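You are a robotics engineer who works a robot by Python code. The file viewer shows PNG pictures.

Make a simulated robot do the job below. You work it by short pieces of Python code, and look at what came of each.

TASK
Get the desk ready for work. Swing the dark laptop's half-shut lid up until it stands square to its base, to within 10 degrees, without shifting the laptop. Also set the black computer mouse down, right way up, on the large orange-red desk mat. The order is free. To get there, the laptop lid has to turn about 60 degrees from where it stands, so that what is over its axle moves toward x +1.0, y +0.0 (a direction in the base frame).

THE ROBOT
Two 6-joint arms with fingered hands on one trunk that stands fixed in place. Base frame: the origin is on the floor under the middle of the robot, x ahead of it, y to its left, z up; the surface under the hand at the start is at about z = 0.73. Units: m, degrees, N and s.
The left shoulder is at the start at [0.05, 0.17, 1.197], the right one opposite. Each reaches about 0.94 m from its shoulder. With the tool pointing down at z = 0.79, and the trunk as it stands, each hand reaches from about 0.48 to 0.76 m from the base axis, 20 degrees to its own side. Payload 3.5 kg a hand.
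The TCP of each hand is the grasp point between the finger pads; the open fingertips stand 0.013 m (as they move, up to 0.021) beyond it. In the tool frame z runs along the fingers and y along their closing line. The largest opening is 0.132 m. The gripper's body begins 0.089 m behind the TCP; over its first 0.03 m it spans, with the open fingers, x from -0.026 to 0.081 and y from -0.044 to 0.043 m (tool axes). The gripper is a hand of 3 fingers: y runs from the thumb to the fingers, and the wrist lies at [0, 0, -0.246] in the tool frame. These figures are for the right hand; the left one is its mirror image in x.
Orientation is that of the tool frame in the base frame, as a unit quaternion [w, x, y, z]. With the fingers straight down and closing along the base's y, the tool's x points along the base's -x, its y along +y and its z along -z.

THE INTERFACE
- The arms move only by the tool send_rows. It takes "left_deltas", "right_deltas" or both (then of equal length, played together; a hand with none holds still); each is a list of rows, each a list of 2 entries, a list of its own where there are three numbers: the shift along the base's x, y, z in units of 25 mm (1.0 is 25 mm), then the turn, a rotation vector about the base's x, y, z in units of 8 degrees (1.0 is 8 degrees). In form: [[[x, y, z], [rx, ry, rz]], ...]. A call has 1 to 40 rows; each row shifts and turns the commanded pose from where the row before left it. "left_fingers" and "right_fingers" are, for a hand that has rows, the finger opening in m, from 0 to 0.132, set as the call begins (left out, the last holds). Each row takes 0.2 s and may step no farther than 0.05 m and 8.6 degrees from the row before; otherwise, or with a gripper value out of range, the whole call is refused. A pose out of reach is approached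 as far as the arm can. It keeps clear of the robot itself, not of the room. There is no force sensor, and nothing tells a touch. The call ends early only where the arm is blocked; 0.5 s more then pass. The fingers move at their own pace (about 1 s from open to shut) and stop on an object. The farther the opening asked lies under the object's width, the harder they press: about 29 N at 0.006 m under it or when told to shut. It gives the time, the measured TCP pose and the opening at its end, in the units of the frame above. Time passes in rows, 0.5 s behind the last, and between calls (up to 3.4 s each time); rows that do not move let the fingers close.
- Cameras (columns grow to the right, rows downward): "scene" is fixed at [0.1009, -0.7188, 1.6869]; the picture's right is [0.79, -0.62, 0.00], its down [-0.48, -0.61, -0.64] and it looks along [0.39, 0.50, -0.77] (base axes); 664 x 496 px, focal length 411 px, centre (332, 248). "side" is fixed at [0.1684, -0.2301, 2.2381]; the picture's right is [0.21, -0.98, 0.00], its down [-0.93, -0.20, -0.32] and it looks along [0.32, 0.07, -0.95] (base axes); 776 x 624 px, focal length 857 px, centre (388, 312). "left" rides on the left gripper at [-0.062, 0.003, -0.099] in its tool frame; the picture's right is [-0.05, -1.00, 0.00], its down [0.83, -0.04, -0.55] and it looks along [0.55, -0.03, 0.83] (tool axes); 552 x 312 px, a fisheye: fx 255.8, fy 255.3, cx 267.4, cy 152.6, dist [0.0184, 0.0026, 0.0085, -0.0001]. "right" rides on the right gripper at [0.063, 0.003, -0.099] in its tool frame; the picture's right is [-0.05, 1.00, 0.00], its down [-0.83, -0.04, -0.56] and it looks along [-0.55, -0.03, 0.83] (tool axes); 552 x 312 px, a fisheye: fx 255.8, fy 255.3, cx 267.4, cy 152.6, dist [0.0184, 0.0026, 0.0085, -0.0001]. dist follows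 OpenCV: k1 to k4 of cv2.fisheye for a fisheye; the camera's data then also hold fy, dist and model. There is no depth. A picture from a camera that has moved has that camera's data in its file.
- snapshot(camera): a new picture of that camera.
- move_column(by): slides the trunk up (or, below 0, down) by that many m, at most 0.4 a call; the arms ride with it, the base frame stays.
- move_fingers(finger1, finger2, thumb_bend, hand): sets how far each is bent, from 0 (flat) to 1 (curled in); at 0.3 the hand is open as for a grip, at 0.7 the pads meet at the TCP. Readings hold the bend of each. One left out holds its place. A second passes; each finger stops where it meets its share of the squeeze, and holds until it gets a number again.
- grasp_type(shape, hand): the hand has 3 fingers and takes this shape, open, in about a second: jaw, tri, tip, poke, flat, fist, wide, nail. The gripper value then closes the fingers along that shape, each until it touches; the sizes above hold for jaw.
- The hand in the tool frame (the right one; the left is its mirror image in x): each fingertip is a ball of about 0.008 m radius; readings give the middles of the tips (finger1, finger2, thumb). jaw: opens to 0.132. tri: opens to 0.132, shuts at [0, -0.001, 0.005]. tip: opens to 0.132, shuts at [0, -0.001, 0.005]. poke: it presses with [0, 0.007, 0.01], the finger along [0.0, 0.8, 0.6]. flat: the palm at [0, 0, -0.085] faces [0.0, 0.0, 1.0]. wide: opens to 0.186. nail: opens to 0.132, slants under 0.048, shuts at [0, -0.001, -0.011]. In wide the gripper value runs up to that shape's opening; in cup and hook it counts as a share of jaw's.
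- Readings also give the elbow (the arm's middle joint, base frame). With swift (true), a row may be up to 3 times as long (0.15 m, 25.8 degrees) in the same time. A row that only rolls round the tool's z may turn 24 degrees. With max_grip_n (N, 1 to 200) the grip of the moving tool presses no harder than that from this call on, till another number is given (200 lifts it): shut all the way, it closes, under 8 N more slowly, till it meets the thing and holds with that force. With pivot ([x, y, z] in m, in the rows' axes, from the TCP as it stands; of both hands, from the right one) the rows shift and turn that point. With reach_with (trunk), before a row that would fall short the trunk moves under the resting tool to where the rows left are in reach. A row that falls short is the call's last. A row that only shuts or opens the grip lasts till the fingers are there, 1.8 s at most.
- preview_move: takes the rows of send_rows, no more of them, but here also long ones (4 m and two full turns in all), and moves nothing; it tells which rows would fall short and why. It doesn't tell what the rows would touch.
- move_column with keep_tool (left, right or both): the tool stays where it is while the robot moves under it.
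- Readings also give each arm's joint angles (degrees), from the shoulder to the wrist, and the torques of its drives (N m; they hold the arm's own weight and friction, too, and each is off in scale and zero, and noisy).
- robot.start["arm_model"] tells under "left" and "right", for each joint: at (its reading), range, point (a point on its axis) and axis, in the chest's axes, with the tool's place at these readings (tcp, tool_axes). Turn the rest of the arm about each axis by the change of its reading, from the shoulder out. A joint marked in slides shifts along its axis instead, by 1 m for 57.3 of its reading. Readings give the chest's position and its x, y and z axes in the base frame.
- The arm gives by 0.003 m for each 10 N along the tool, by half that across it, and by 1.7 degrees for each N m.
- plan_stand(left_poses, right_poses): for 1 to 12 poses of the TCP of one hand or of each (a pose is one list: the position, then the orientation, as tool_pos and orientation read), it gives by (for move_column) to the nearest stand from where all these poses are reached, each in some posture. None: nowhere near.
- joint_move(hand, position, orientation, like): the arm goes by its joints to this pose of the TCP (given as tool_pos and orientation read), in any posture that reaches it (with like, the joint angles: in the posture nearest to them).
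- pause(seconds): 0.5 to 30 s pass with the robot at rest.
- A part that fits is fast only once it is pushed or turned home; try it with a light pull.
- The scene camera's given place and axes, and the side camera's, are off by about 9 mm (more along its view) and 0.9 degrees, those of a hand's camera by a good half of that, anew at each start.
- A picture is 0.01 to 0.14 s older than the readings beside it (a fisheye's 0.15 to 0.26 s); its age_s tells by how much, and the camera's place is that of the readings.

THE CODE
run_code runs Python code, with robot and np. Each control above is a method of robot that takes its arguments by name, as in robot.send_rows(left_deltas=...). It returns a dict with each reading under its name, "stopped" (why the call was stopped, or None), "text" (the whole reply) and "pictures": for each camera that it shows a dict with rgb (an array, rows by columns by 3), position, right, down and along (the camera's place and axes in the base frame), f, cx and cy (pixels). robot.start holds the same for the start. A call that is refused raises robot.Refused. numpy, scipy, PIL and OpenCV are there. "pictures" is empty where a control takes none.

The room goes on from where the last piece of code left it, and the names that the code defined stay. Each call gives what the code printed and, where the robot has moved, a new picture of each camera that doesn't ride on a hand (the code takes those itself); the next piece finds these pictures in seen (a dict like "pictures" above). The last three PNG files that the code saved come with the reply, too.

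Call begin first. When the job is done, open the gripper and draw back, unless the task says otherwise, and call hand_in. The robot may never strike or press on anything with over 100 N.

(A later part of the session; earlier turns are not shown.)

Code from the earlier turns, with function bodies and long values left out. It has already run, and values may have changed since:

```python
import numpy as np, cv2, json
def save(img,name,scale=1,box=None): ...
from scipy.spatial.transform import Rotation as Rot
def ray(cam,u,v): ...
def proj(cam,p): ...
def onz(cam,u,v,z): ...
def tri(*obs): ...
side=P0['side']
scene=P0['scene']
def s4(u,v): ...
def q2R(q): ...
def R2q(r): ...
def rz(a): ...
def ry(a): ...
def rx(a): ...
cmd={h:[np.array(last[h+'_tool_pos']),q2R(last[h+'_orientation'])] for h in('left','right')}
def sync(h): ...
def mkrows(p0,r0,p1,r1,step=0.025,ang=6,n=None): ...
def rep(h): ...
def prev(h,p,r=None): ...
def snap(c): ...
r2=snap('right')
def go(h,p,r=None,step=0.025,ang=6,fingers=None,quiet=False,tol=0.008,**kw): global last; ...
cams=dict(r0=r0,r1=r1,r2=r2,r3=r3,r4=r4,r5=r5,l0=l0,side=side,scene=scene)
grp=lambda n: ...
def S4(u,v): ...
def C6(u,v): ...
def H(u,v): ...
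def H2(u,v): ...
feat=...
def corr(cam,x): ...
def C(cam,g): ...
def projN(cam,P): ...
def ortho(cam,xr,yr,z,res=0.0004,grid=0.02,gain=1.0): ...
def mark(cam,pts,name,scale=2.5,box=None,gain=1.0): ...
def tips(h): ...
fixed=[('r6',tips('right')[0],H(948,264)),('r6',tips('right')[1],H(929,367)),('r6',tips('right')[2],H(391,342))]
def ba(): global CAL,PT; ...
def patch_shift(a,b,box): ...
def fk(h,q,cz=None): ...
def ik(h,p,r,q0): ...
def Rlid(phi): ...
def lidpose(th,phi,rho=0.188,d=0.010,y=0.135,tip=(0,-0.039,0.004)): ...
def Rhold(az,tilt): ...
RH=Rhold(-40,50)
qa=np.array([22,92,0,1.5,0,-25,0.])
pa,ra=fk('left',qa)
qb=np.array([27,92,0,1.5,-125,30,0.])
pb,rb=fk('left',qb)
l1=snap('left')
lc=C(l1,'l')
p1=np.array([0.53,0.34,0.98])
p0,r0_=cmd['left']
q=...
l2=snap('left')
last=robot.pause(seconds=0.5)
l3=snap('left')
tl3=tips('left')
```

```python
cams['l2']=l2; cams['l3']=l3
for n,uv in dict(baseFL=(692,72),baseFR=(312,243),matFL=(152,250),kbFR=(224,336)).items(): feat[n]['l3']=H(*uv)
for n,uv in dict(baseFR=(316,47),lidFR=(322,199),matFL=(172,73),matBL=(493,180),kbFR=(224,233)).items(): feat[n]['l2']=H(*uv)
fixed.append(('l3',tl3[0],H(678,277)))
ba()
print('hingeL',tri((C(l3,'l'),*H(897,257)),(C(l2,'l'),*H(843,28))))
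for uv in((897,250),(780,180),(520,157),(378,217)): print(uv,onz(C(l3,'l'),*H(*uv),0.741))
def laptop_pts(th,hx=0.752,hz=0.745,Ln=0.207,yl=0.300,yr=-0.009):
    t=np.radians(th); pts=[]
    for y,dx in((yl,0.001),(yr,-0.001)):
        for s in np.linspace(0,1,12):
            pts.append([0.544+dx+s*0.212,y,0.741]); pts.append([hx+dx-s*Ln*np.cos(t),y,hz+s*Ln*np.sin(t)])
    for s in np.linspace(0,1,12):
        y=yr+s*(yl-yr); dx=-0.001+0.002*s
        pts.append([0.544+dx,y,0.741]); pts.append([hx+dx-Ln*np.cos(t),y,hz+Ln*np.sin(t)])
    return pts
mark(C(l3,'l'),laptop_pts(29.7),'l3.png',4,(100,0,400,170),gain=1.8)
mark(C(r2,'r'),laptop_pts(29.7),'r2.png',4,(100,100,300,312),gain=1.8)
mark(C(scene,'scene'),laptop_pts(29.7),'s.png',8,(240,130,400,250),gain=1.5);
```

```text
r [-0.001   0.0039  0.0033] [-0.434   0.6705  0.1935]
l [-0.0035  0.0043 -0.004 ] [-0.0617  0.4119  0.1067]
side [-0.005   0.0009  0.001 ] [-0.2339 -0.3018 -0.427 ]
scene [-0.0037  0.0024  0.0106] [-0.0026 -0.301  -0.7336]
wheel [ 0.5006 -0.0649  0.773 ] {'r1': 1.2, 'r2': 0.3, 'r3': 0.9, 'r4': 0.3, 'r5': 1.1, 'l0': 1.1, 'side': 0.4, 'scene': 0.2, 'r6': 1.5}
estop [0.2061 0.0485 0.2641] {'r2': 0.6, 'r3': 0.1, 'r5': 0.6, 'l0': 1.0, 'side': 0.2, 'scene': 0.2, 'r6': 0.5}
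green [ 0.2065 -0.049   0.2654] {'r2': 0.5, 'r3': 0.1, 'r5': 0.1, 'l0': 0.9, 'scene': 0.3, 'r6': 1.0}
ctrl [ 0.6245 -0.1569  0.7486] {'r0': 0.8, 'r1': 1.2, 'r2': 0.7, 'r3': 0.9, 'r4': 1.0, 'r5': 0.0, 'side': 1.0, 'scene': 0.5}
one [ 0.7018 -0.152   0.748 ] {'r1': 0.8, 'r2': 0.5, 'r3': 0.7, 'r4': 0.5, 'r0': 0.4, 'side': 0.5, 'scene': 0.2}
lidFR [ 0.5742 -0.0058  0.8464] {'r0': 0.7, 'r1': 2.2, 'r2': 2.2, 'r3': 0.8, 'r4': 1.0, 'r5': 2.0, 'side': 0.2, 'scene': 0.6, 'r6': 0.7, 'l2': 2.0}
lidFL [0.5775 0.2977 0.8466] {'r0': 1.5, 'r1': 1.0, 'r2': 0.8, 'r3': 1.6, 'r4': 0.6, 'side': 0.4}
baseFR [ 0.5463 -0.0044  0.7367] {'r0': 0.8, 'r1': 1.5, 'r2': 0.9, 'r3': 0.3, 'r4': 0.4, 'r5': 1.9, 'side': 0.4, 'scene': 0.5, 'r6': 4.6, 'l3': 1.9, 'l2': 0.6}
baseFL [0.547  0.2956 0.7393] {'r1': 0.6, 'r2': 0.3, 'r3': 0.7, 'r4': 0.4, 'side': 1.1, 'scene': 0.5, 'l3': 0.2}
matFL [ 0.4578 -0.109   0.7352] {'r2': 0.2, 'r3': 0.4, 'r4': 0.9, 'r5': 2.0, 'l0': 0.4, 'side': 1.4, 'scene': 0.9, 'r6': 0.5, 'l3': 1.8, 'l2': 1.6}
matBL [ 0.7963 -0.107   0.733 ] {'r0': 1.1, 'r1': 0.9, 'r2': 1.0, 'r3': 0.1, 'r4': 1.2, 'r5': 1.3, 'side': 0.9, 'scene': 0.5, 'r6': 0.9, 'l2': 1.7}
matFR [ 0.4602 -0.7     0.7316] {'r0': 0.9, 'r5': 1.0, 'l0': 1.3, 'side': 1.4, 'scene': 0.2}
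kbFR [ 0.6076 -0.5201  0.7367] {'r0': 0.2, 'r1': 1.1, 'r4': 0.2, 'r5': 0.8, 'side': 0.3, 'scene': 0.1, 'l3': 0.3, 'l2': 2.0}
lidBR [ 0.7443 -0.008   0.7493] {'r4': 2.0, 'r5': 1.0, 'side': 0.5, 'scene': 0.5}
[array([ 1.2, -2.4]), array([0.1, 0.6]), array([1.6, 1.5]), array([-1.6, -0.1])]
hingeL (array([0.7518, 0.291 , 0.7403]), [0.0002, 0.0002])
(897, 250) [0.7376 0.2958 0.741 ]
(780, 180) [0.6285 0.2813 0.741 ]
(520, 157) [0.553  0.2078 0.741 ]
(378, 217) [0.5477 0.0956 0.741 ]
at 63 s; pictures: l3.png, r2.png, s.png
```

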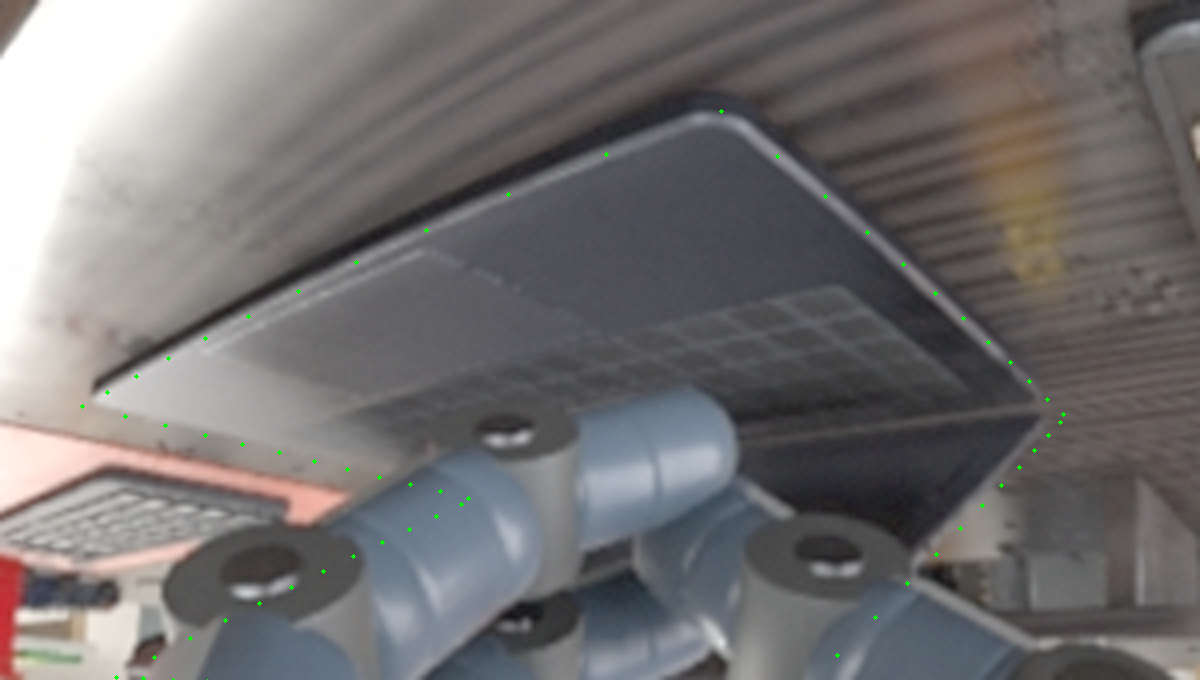

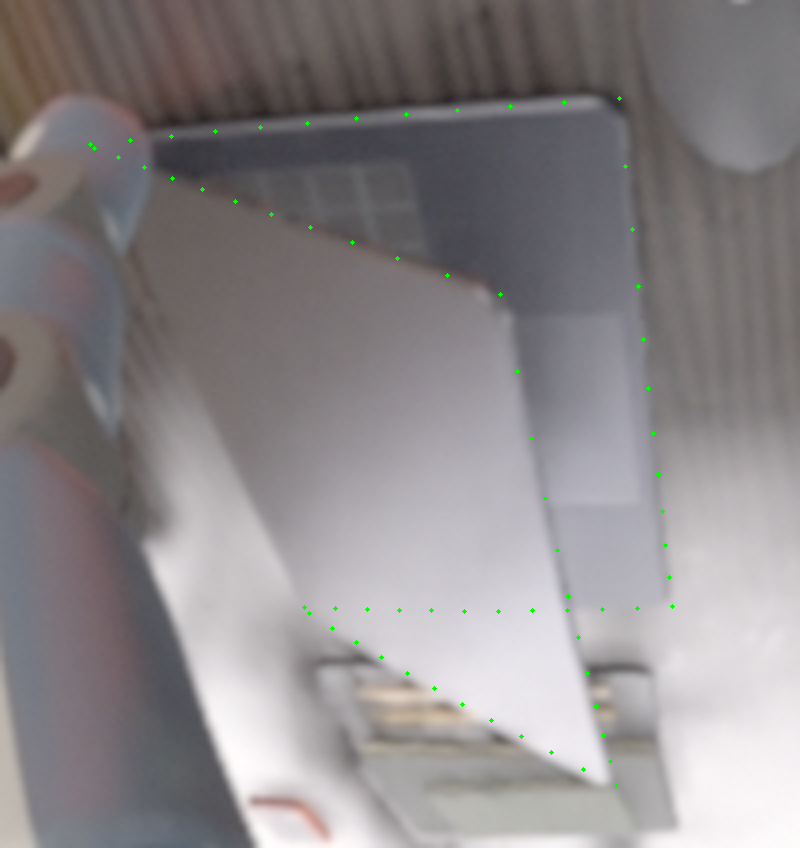

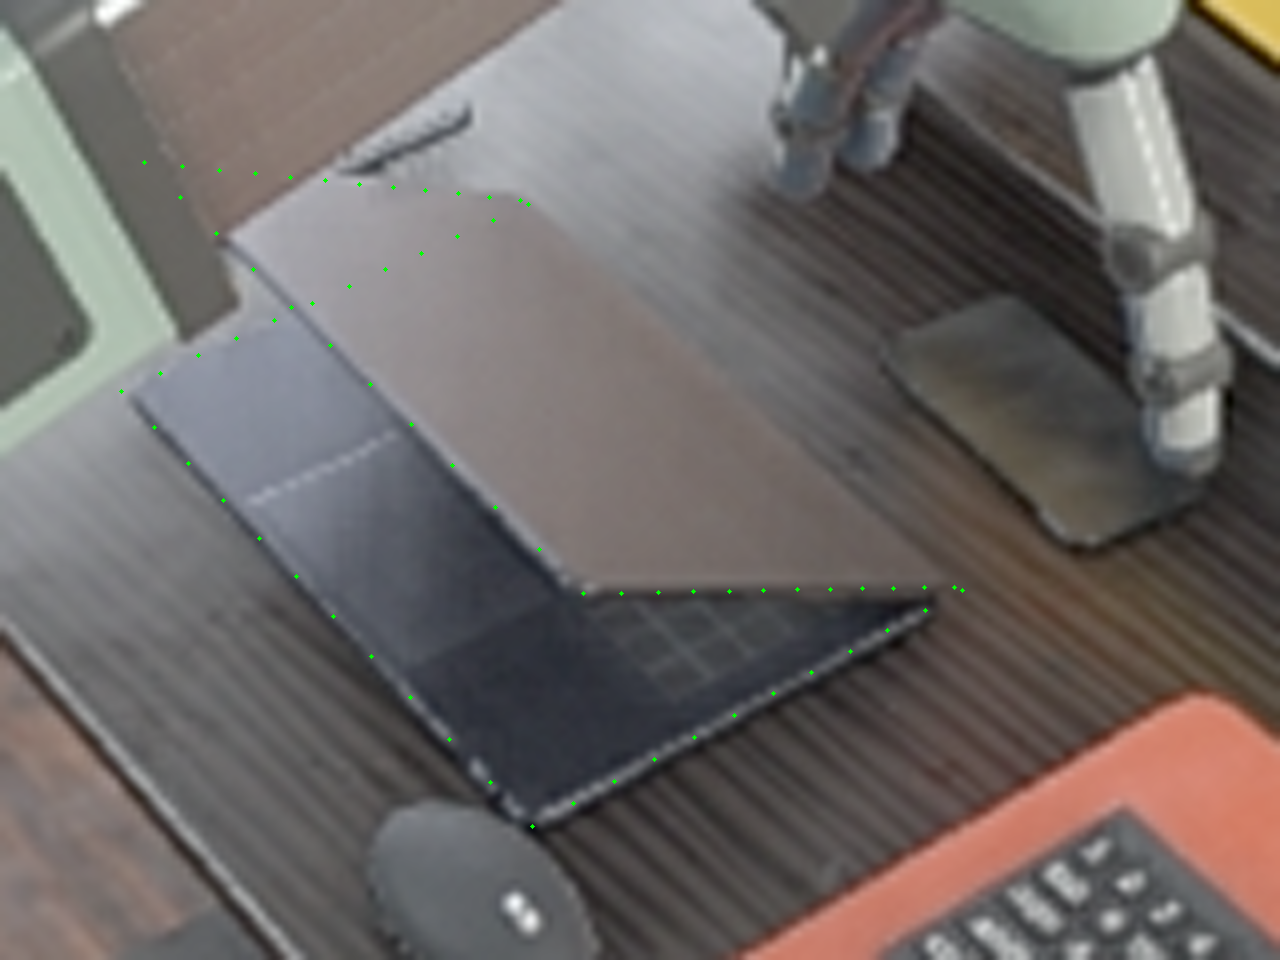

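```python
f1=RH.apply(last['left_fingertips'][0]); print(f1)
hold=np.array([0.564,0.270,0.749])-f1; print(hold)
go('left',hold+[-0.035,0.03,0.02],RH,step=0.012,quiet=True)
go('left',hold+[0,0,0.012],RH,step=0.008)
last=robot.pause(seconds=0.5); rep('left'); print(tips('left'))
l4=snap('left'); save(np.asarray(l4['rgb'])[::-1,::-1],'l4.png',2)
s=snap('side'); mark(C(s,'side'),list(tips('left')),'s.png',5,(60,220,260,400),gain=1.4);
```

```text
[-0.0043  0.0013 -0.0121]
[0.5683 0.2687 0.7611]
left t 66.3 pos [0.5674 0.27   0.7731] err [-0.0009  0.0013  0.    ] rerr [-0.28 -0.03 -0.12] w 0.0001 stopped None
   q [30.7, 58.5, 0.0, 5.1, -119.8, 56.7, -15.2] tq [-0.66, 10.04, -0.72, -12.81, 0.71, 0.03, -0.01] chestz 1.1966
left t 66.8 pos [0.5673 0.2701 0.7731] err [-0.001   0.0014  0.    ] rerr [-0.28 -0.03 -0.12] w 0.0001 stopped None
   q [30.7, 58.5, 0.0, 5.1, -119.8, 56.7, -15.2] tq [-0.39, 10.24, -0.08, -12.67, 0.57, 0.14, -0.06] chestz 1.1966
[[0.5631 0.2714 0.761 ]
 [0.5743 0.2619 0.7799]
 [0.571  0.2723 0.7714]]
at 67 s; pictures: scene, side, l4.png, s.png
```

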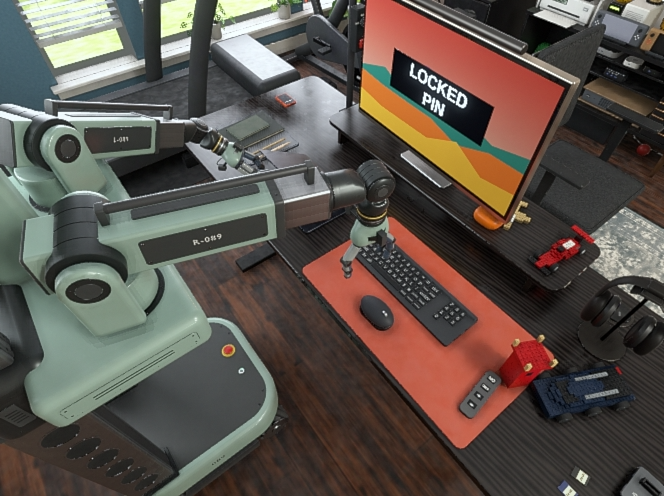

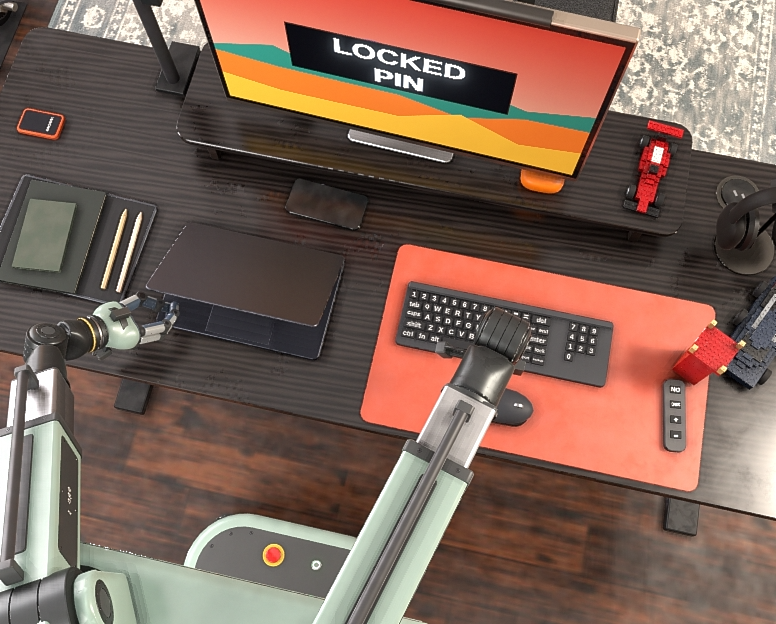

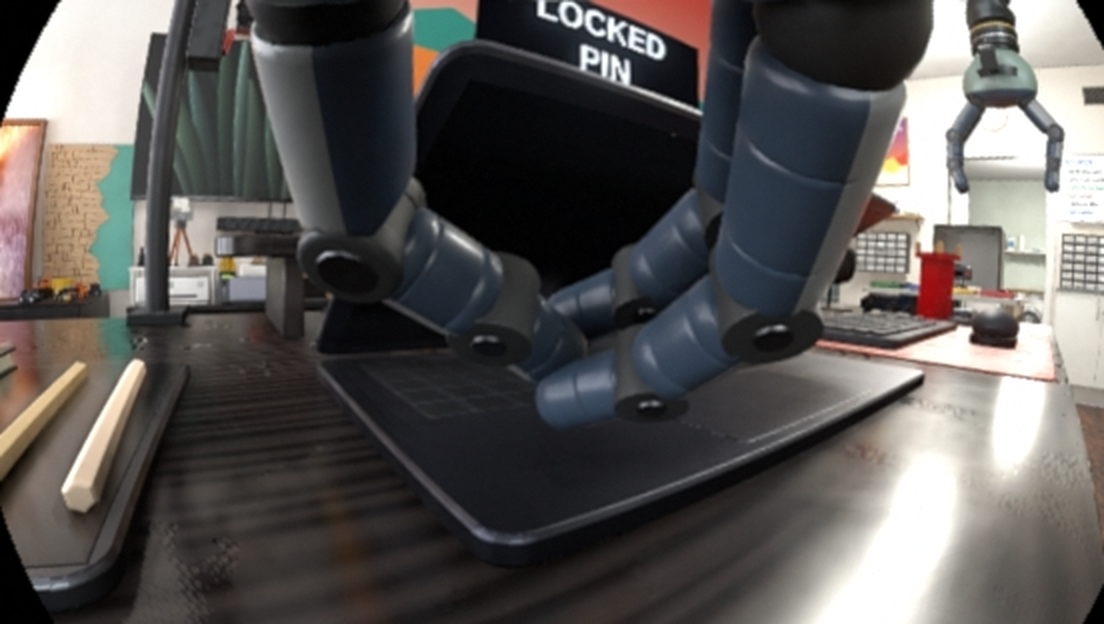

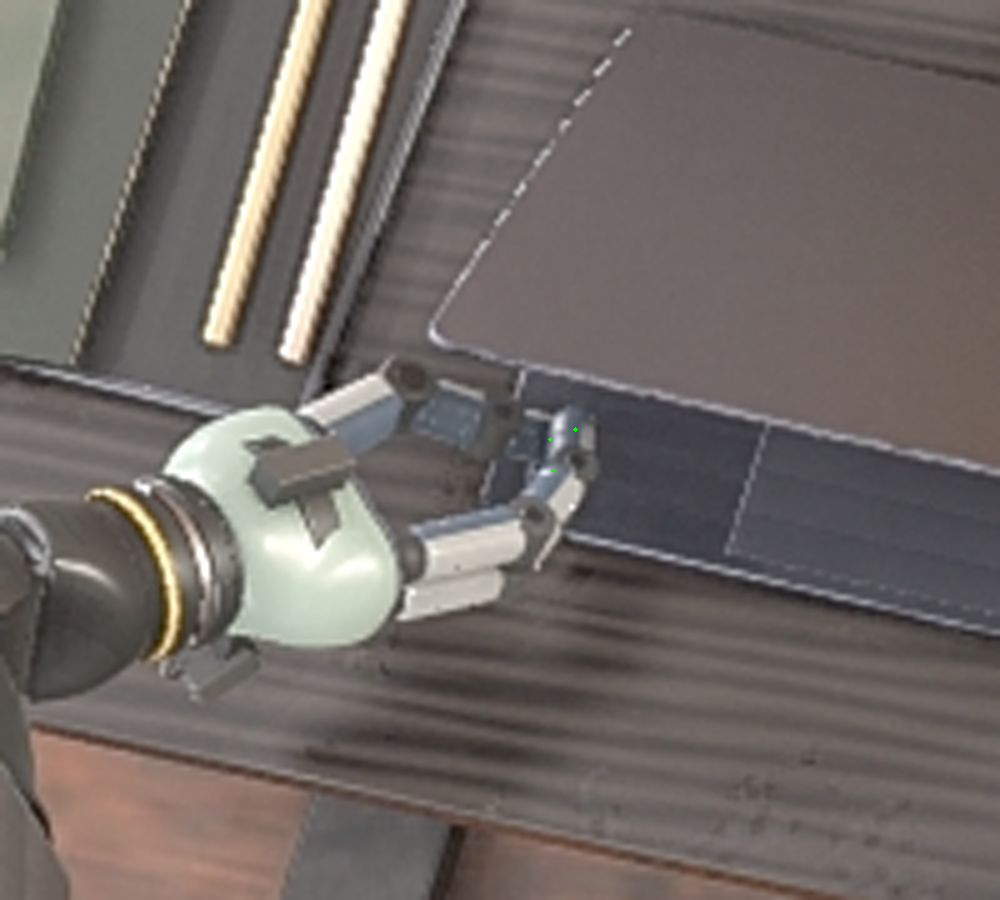

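```python
hold=hold+[0.006,-0.005,0]
go('left',hold+[0,0,0.008],RH,step=0.004)
def tq(h,n=3):
    global last
    a=[]
    for i in range(n):
        last=robot.pause(seconds=0.5); a.append(last[h+'_joint torques'])
    return np.mean(a,0)
t0=tq('left'); print(t0)
for dz in (0.005,0.003,0.001,-0.001,-0.003,-0.005,-0.007):
    go('left',hold+[0,0,dz],RH,step=0.002,quiet=True)
    t=tq('left',1)
    print(dz,'err',np.array(last['left_tool_pos'])-cmd['left'][0],'dtq',(t-t0).round(2),'tip',tips('left')[0],last['left_fingertips'][0])
    if t[1]-t0[1]<-3.5: break
l5=snap('left'); save(np.asarray(l5['rgb'])[::-1,::-1],'l4.png',2)
```

```text
left t 67.8 pos [0.5743 0.263  0.7693] err [ 0.     -0.0007  0.0002] rerr [-0.28 -0.03 -0.12] w 0.0001 stopped None
   q [29.6, 58.4, 0.0, 5.3, -119.4, 55.8, -14.9] tq [-0.62, 9.84, -0.37, -11.84, 0.64, 0.11, 0.02] chestz 1.1966
[ -0.1667  10.3133  -0.1667 -12.9267   0.6067   0.1333  -0.07  ]
0.005 err [-0.0003 -0.0012 -0.0004] dtq [ 0.14 -0.08 -0.03 -0.23  0.01 -0.    0.04] tip [0.5698 0.2638 0.7536] [-0.0119, 0.0017, 0.0046]
0.003 err [0.     0.0006 0.0012] dtq [ 0.25 -0.31  0.03  0.23 -0.06 -0.    0.1 ] tip [0.5701 0.2656 0.7532] [-0.0119, 0.0017, 0.0046]
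0.001 err [ 0.0003 -0.0002  0.0003] dtq [ 0.26 -0.08 -0.11 -0.14 -0.01 -0.04  0.02] tip [0.5704 0.2648 0.7503] [-0.0119, 0.0017, 0.0046]
-0.001 err [ 0.0005 -0.0002  0.0007] dtq [-0.    0.1  -0.16 -0.06 -0.03 -0.05  0.01] tip [0.5706 0.2648 0.7487] [-0.0119, 0.0017, 0.0046]
-0.003 err [ 0.0011 -0.0003  0.0019] dtq [ 0.28 -3.06 -0.37  1.79 -0.74 -0.32  0.03] tip [0.5712 0.2647 0.7479] [-0.0119, 0.0017, 0.0046]
-0.005 err [ 0.0008 -0.0003  0.0038] dtq [ 1.11 -4.53 -0.08  3.63 -1.45 -0.47  0.05] tip [0.5709 0.2647 0.7478] [-0.0119, 0.0017, 0.0046]
at 76 s; pictures: scene, side, l4.png
```

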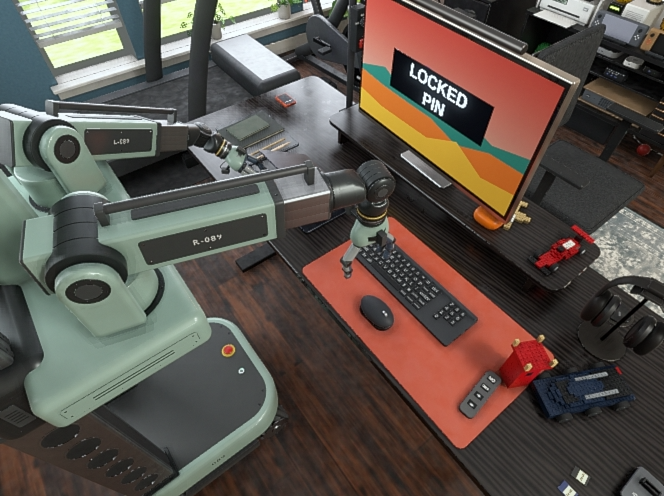

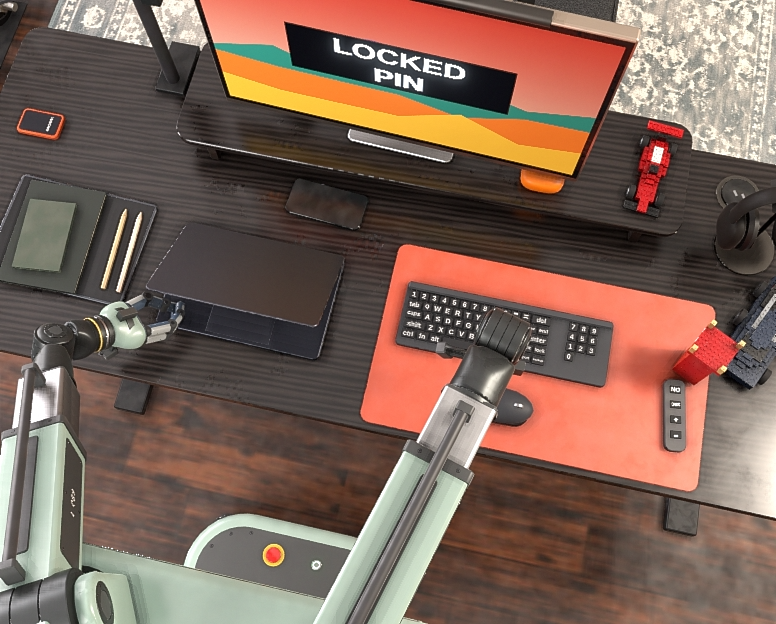

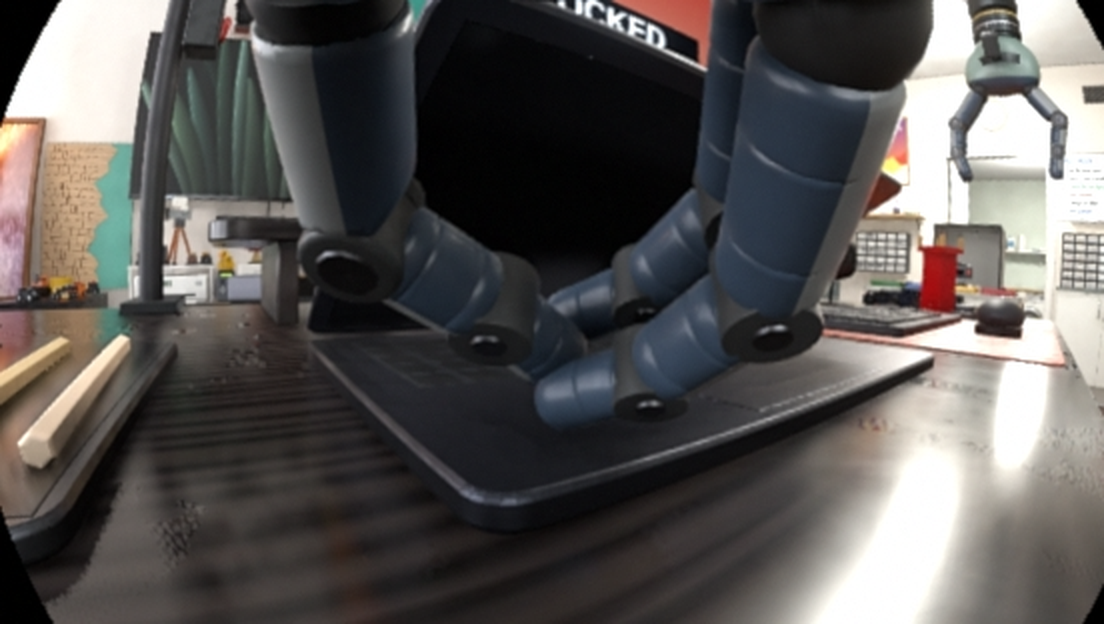

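```python
go('left',hold+[0,0,-0.006],RH,step=0.002)
HINGE=np.array([0.749,0,0.743])
def chk(h,wps):
    q=last[h+'_joint angles']; p0,r0_=cmd[h]
    for p1,r1_ in wps:
        for s in np.linspace(0.25,1,4):
            q=ik(h,p0+s*(np.array(p1)-p0),Rot.from_rotvec(s*(r1_*r0_.inv()).as_rotvec())*r0_,q); print(q.round(1))
        p0,r0_=np.array(p1),r1_
wA=(np.array([0.52,0.0,0.96]),Rlid(75))
wB=(np.array([0.525,0.135,0.92]),Rlid(45))
wC=lidpose(30,35,0.245,0.025)
print(wC[0])
chk('right',[wA,wB,wC])
go('right',*wA,fingers=0.06)
go('right',*wB,step=0.02,ang=5)
print(last['right_fingertips']); rep('left')
s=snap('right'); mark(C(s,'r'),laptop_pts(30.3,0.749,0.743),'r.png',2.5,gain=1.3);
```

```text
left t 76.5 pos [0.5751 0.2634 0.7598] err [ 0.0008 -0.0003  0.0047] rerr [-0.32 -0.29  0.02] w 0.0001 stopped None
   q [29.7, 57.4, 0.0, 5.7, -118.6, 55.5, -16.2] tq [0.68, 5.29, -0.16, -7.72, -0.84, -0.51, -0.06] chestz 1.1964
[0.5434 0.135  0.8781]
[  6.9  87.3   0.    2.2   0.5 -83.6  -6.9]
[ -2.6  88.3   0.    1.1  -0.3 -80.8   2.7]
[-12.7  89.3   0.    0.7  -2.5 -78.3  13. ]
[-22.7  90.1   0.    1.2  -5.9 -76.3  23.4]
[-28.4  87.4   0.    0.5 -11.3 -67.8  30.9]
[-34.2  84.1   0.    0.3 -18.9 -60.   40.2]
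[-39.9  80.4   0.    0.5 -29.  -53.6  51.8]
[-45.4  76.5   0.    1.2 -41.4 -49.6  65.3]
[-45.7  74.1   0.    1.3 -46.  -47.1  69.8]
[-45.9  71.8   0.    1.6 -51.1 -45.   74.8]
[-46.1  69.5   0.    1.8 -56.6 -43.2  80.2]
[-46.3  67.2   0.    2.2 -62.4 -41.9  85.9]
right t 80.4 pos [0.5188 0.0003 0.9577] err [-0.0012  0.0003 -0.0023] rerr [-0.22 -0.19 -0.19] w 0.0597 stopped None
   q [-23.0, 90.1, 0.0, 1.2, -6.2, -76.3, 23.8] tq [0.0, 9.66, -0.35, 0.28, -0.1, 0.38, 0.06] chestz 1.1964
right t 82.5 pos [0.5238 0.1392 0.9216] err [-0.0012  0.0042  0.0016] rerr [ 0.02  0.18 -0.26] w 0.0599 stopped None
   q [-45.8, 76.8, 0.0, 1.3, -41.3, -50.3, 65.5] tq [-0.31, 9.83, -0.43, -5.11, -0.58, 0.32, 0.1] chestz 1.1964
[[0.0125, 0.0379, 0.0051], [-0.0119, 0.0378, 0.0047], [-0.0004, -0.0395, 0.0038]]
left t 82.5 pos [0.5749 0.263  0.7596] err [ 0.0006 -0.0007  0.0045] rerr [-0.32 -0.29  0.02] w 0.0001 stopped None
   q [29.6, 57.3, 0.0, 5.7, -118.5, 55.4, -16.2] tq [1.17, 5.07, -0.53, -7.07, -1.08, -0.59, -0.04] chestz 1.1964
at 83 s; pictures: scene, side, r.png
```

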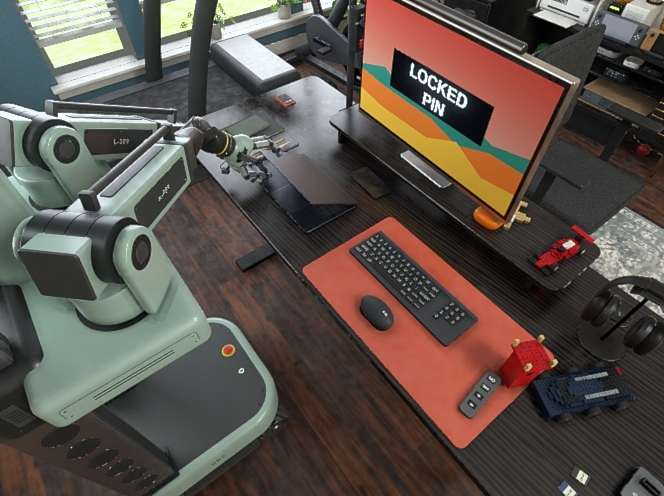

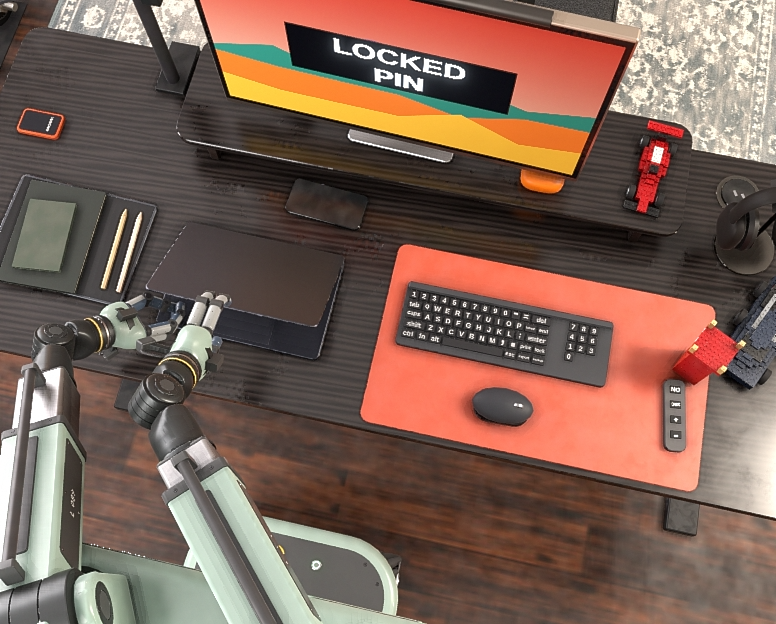

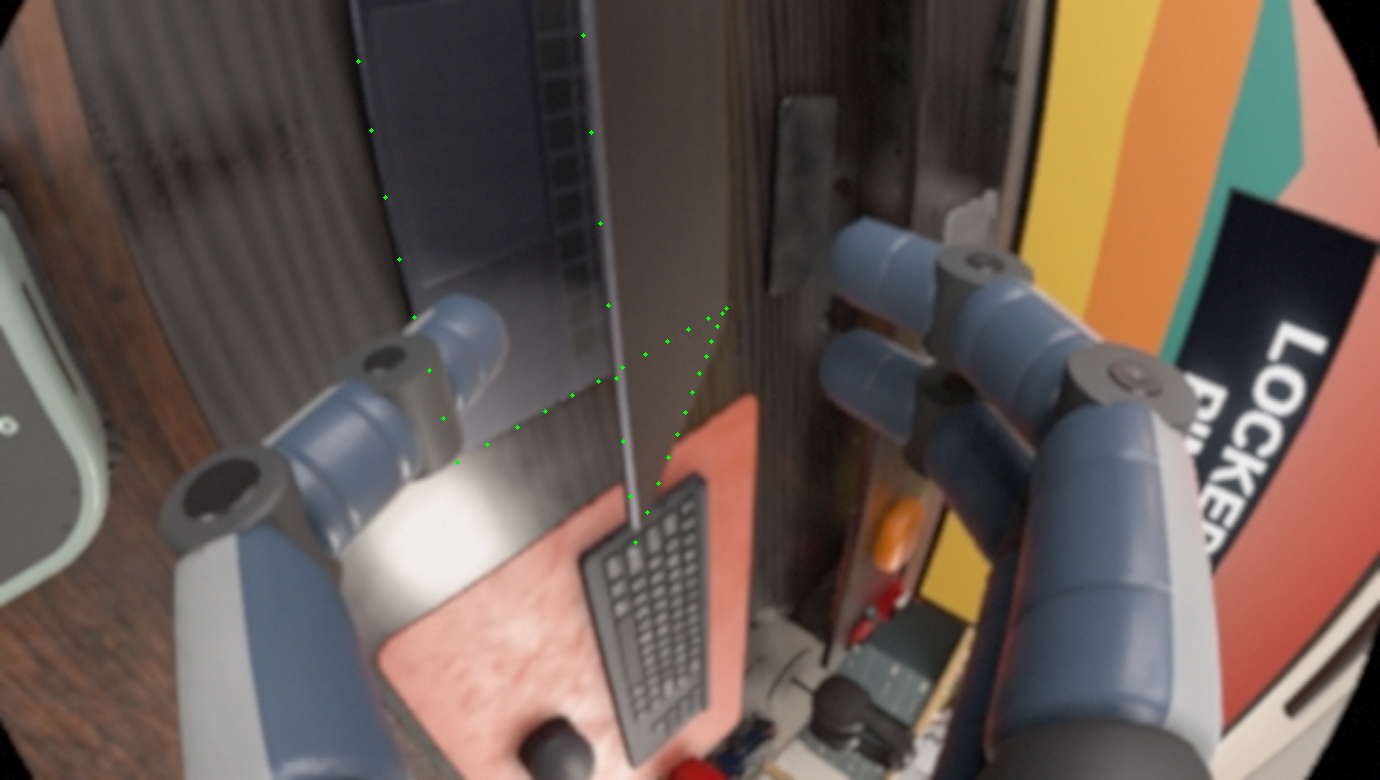

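```python
go('right',*wC,step=0.012,ang=4)
go('right',*lidpose(30.3,35,0.187,0.024),step=0.008)
last=robot.pause(seconds=0.5); rep('right'); print(tips('right')); rep('left')
def views(th):
    global vr,vl,vs
    vr=snap('right'); mark(C(vr,'r'),laptop_pts(th,0.749,0.743),'r.png',2,gain=1.3)
    vl=snap('left'); im=mark(C(vl,'l'),laptop_pts(th,0.749,0.743),None,2,gain=1.4); save(im[::-1,::-1],'l.png')
    vs=snap('scene'); mark(C(vs,'scene'),laptop_pts(th,0.749,0.743),'s.png',5,(220,80,420,250),gain=1.4)
views(30.3)
```

```text
right t 83.8 pos [0.5451 0.1383 0.8776] err [ 0.0017  0.0033 -0.0005] rerr [-0.11  0.09  0.22] w 0.0599 stopped None
   q [-46.4, 67.4, 0.0, 2.2, -62.0, -42.1, 85.4] tq [0.36, 9.78, -0.34, -8.33, -0.61, 0.18, 0.09] chestz 1.1964
right t 86.0 pos [0.5945 0.138  0.85  ] err [-0.      0.003  -0.0009] rerr [-0.04  0.17  0.25] w 0.0599 stopped None
   q [-41.9, 66.1, 0.0, 4.8, -62.9, -37.7, 84.2] tq [0.42, 10.75, -0.4, -8.52, -0.59, 0.23, 0.09] chestz 1.1964
right t 86.5 pos [0.5946 0.138  0.8499] err [ 0.0001  0.003  -0.001 ] rerr [-0.04  0.17  0.25] w 0.0599 stopped None
   q [-41.9, 66.1, 0.0, 4.8, -62.9, -37.7, 84.2] tq [-0.11, 11.29, -0.34, -8.59, -0.5, 0.14, 0.08] chestz 1.1964
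[[0.6205 0.1506 0.8779]
 [0.6203 0.1262 0.8781]
 [0.575  0.1375 0.8154]]
left t 86.5 pos [0.5749 0.2631 0.7596] err [ 0.0006 -0.0006  0.0045] rerr [-0.32 -0.29  0.02] w 0.0001 stopped None
   q [29.6, 57.3, 0.0, 5.7, -118.5, 55.4, -16.2] tq [0.98, 5.17, -0.59, -7.55, -1.09, -0.6, 0.0] chestz 1.1964
at 86 s; pictures: scene, side, r.png, l.png, s.png
```

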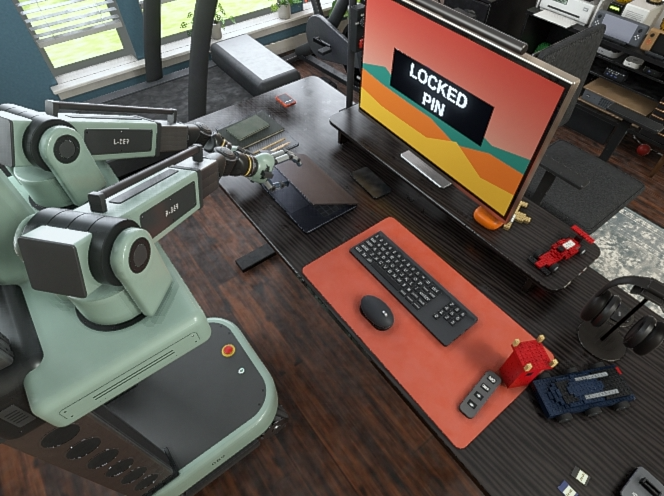

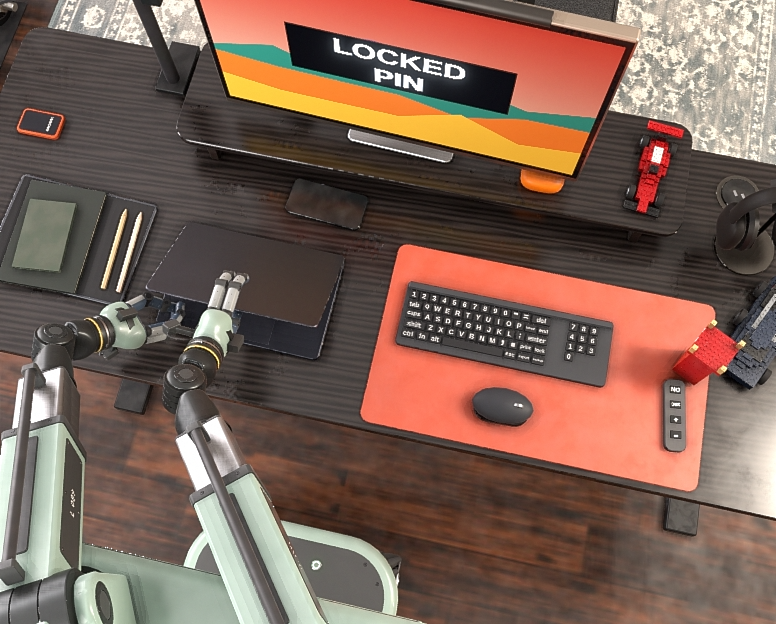

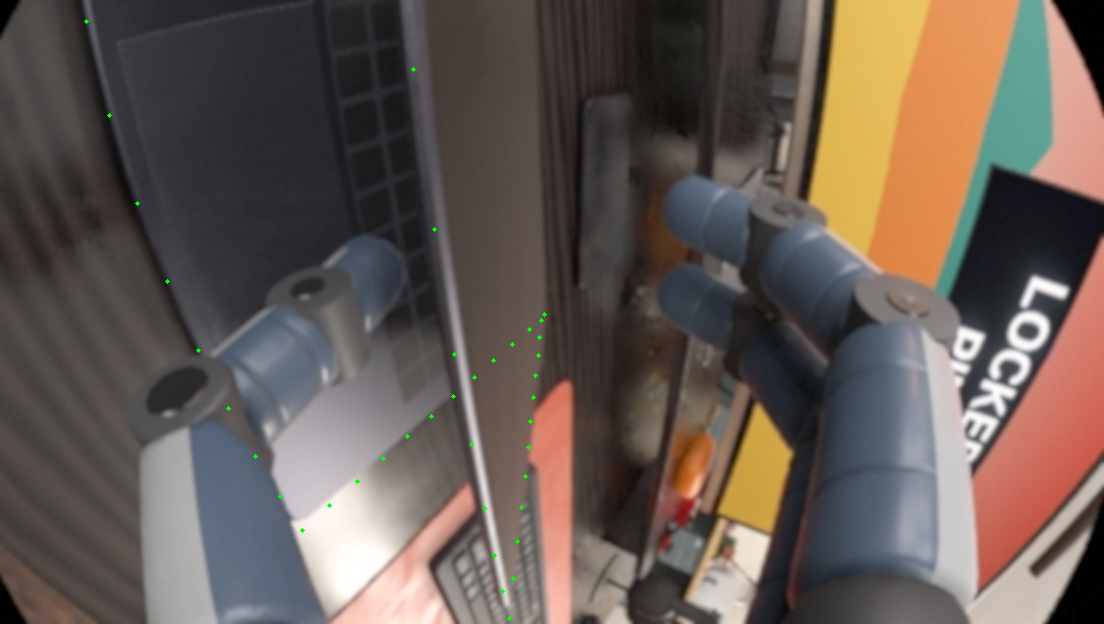

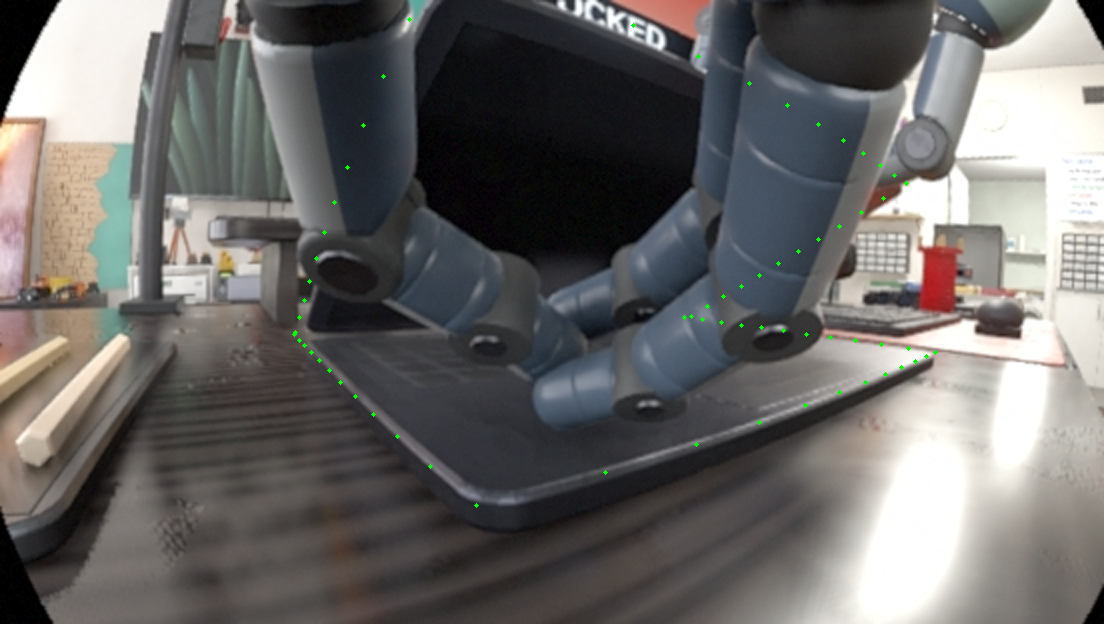

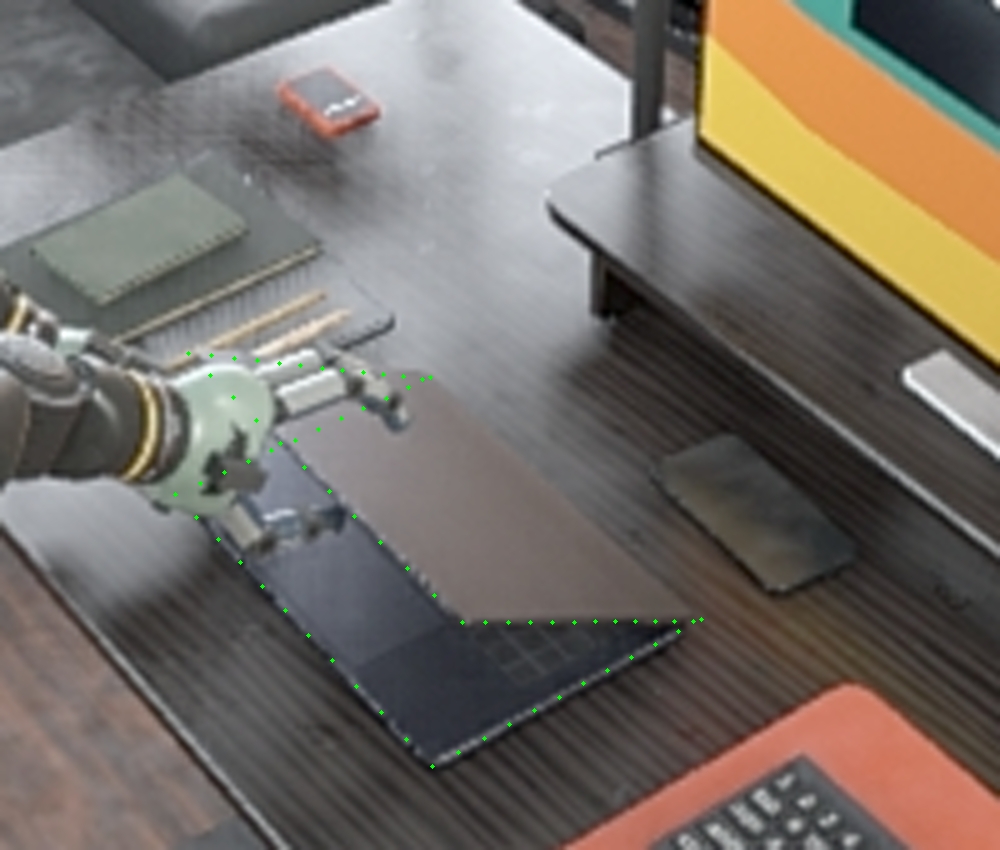

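```python
phi=lambda th:35+(th-30)/3
def path(h,wps,**kw):
    global last
    rows=[];p0,r0_=cmd[h]
    for p,r in wps:
        rows+=mkrows(p0,r0_,p,r,n=1); p0,r0_=np.array(p),r
    last=robot.send_rows(**{h+'_deltas':rows},**kw)
    cmd[h]=[p0,r0_]; rep(h)
    if last['stopped'] or np.linalg.norm(np.array(last[h+'_tool_pos'])-p0)>0.01:
        print(last['text']); sync(h); raise RuntimeError('short')
ref_l=vl
path('right',[lidpose(30.3,35,0.187,d) for d in(0.020,0.016,0.013,0.010)]+[lidpose(t,phi(t),0.187) for t in np.arange(31.5,45.1,1.5)])
last=robot.pause(seconds=0.5); rep('right'); print(last['right_fingertips']); rep('left')
views(45)
print('base corner shift px',patch_shift(ref_l,vl,(280,40,330,80)),patch_shift(ref_l,vl,(78,120,110,145)))
```

```text
right t 89.8 pos [0.6302 0.1367 0.8995] err [-0.0015  0.0017 -0.0011] rerr [-0.07 -0.23  0.15] w 0.059 stopped None
   q [-38.1, 74.5, 0.0, 5.5, -46.0, -41.0, 64.5] tq [0.74, 15.75, -0.25, -4.33, -0.98, 0.94, 0.05] chestz 1.1964
right t 90.3 pos [0.6304 0.1367 0.8998] err [-0.0013  0.0017 -0.0008] rerr [-0.1  -0.05  0.22] w 0.0584 stopped None
   q [-38.1, 74.6, 0.0, 5.5, -45.9, -41.1, 64.4] tq [0.28, 15.29, -0.36, -4.46, -1.03, 1.04, 0.08] chestz 1.1964
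[[0.0125, 0.0379, 0.0051], [-0.0119, 0.0378, 0.0047], [-0.0001, -0.0377, 0.0041]]
left t 90.3 pos [0.5749 0.2631 0.7596] err [ 0.0006 -0.0006  0.0045] rerr [-0.32 -0.29  0.02] w 0.0001 stopped None
   q [29.6, 57.3, 0.0, 5.6, -118.6, 55.4, -16.2] tq [1.27, 5.2, -0.28, -7.51, -1.07, -0.6, -0.02] chestz 1.1964
base corner shift px (np.float64(0.1), np.float64(-0.09), 0.99) (np.float64(-0.01), np.float64(-0.0), 1.0)
at 90 s; pictures: scene, side, r.png, l.png, s.png
```

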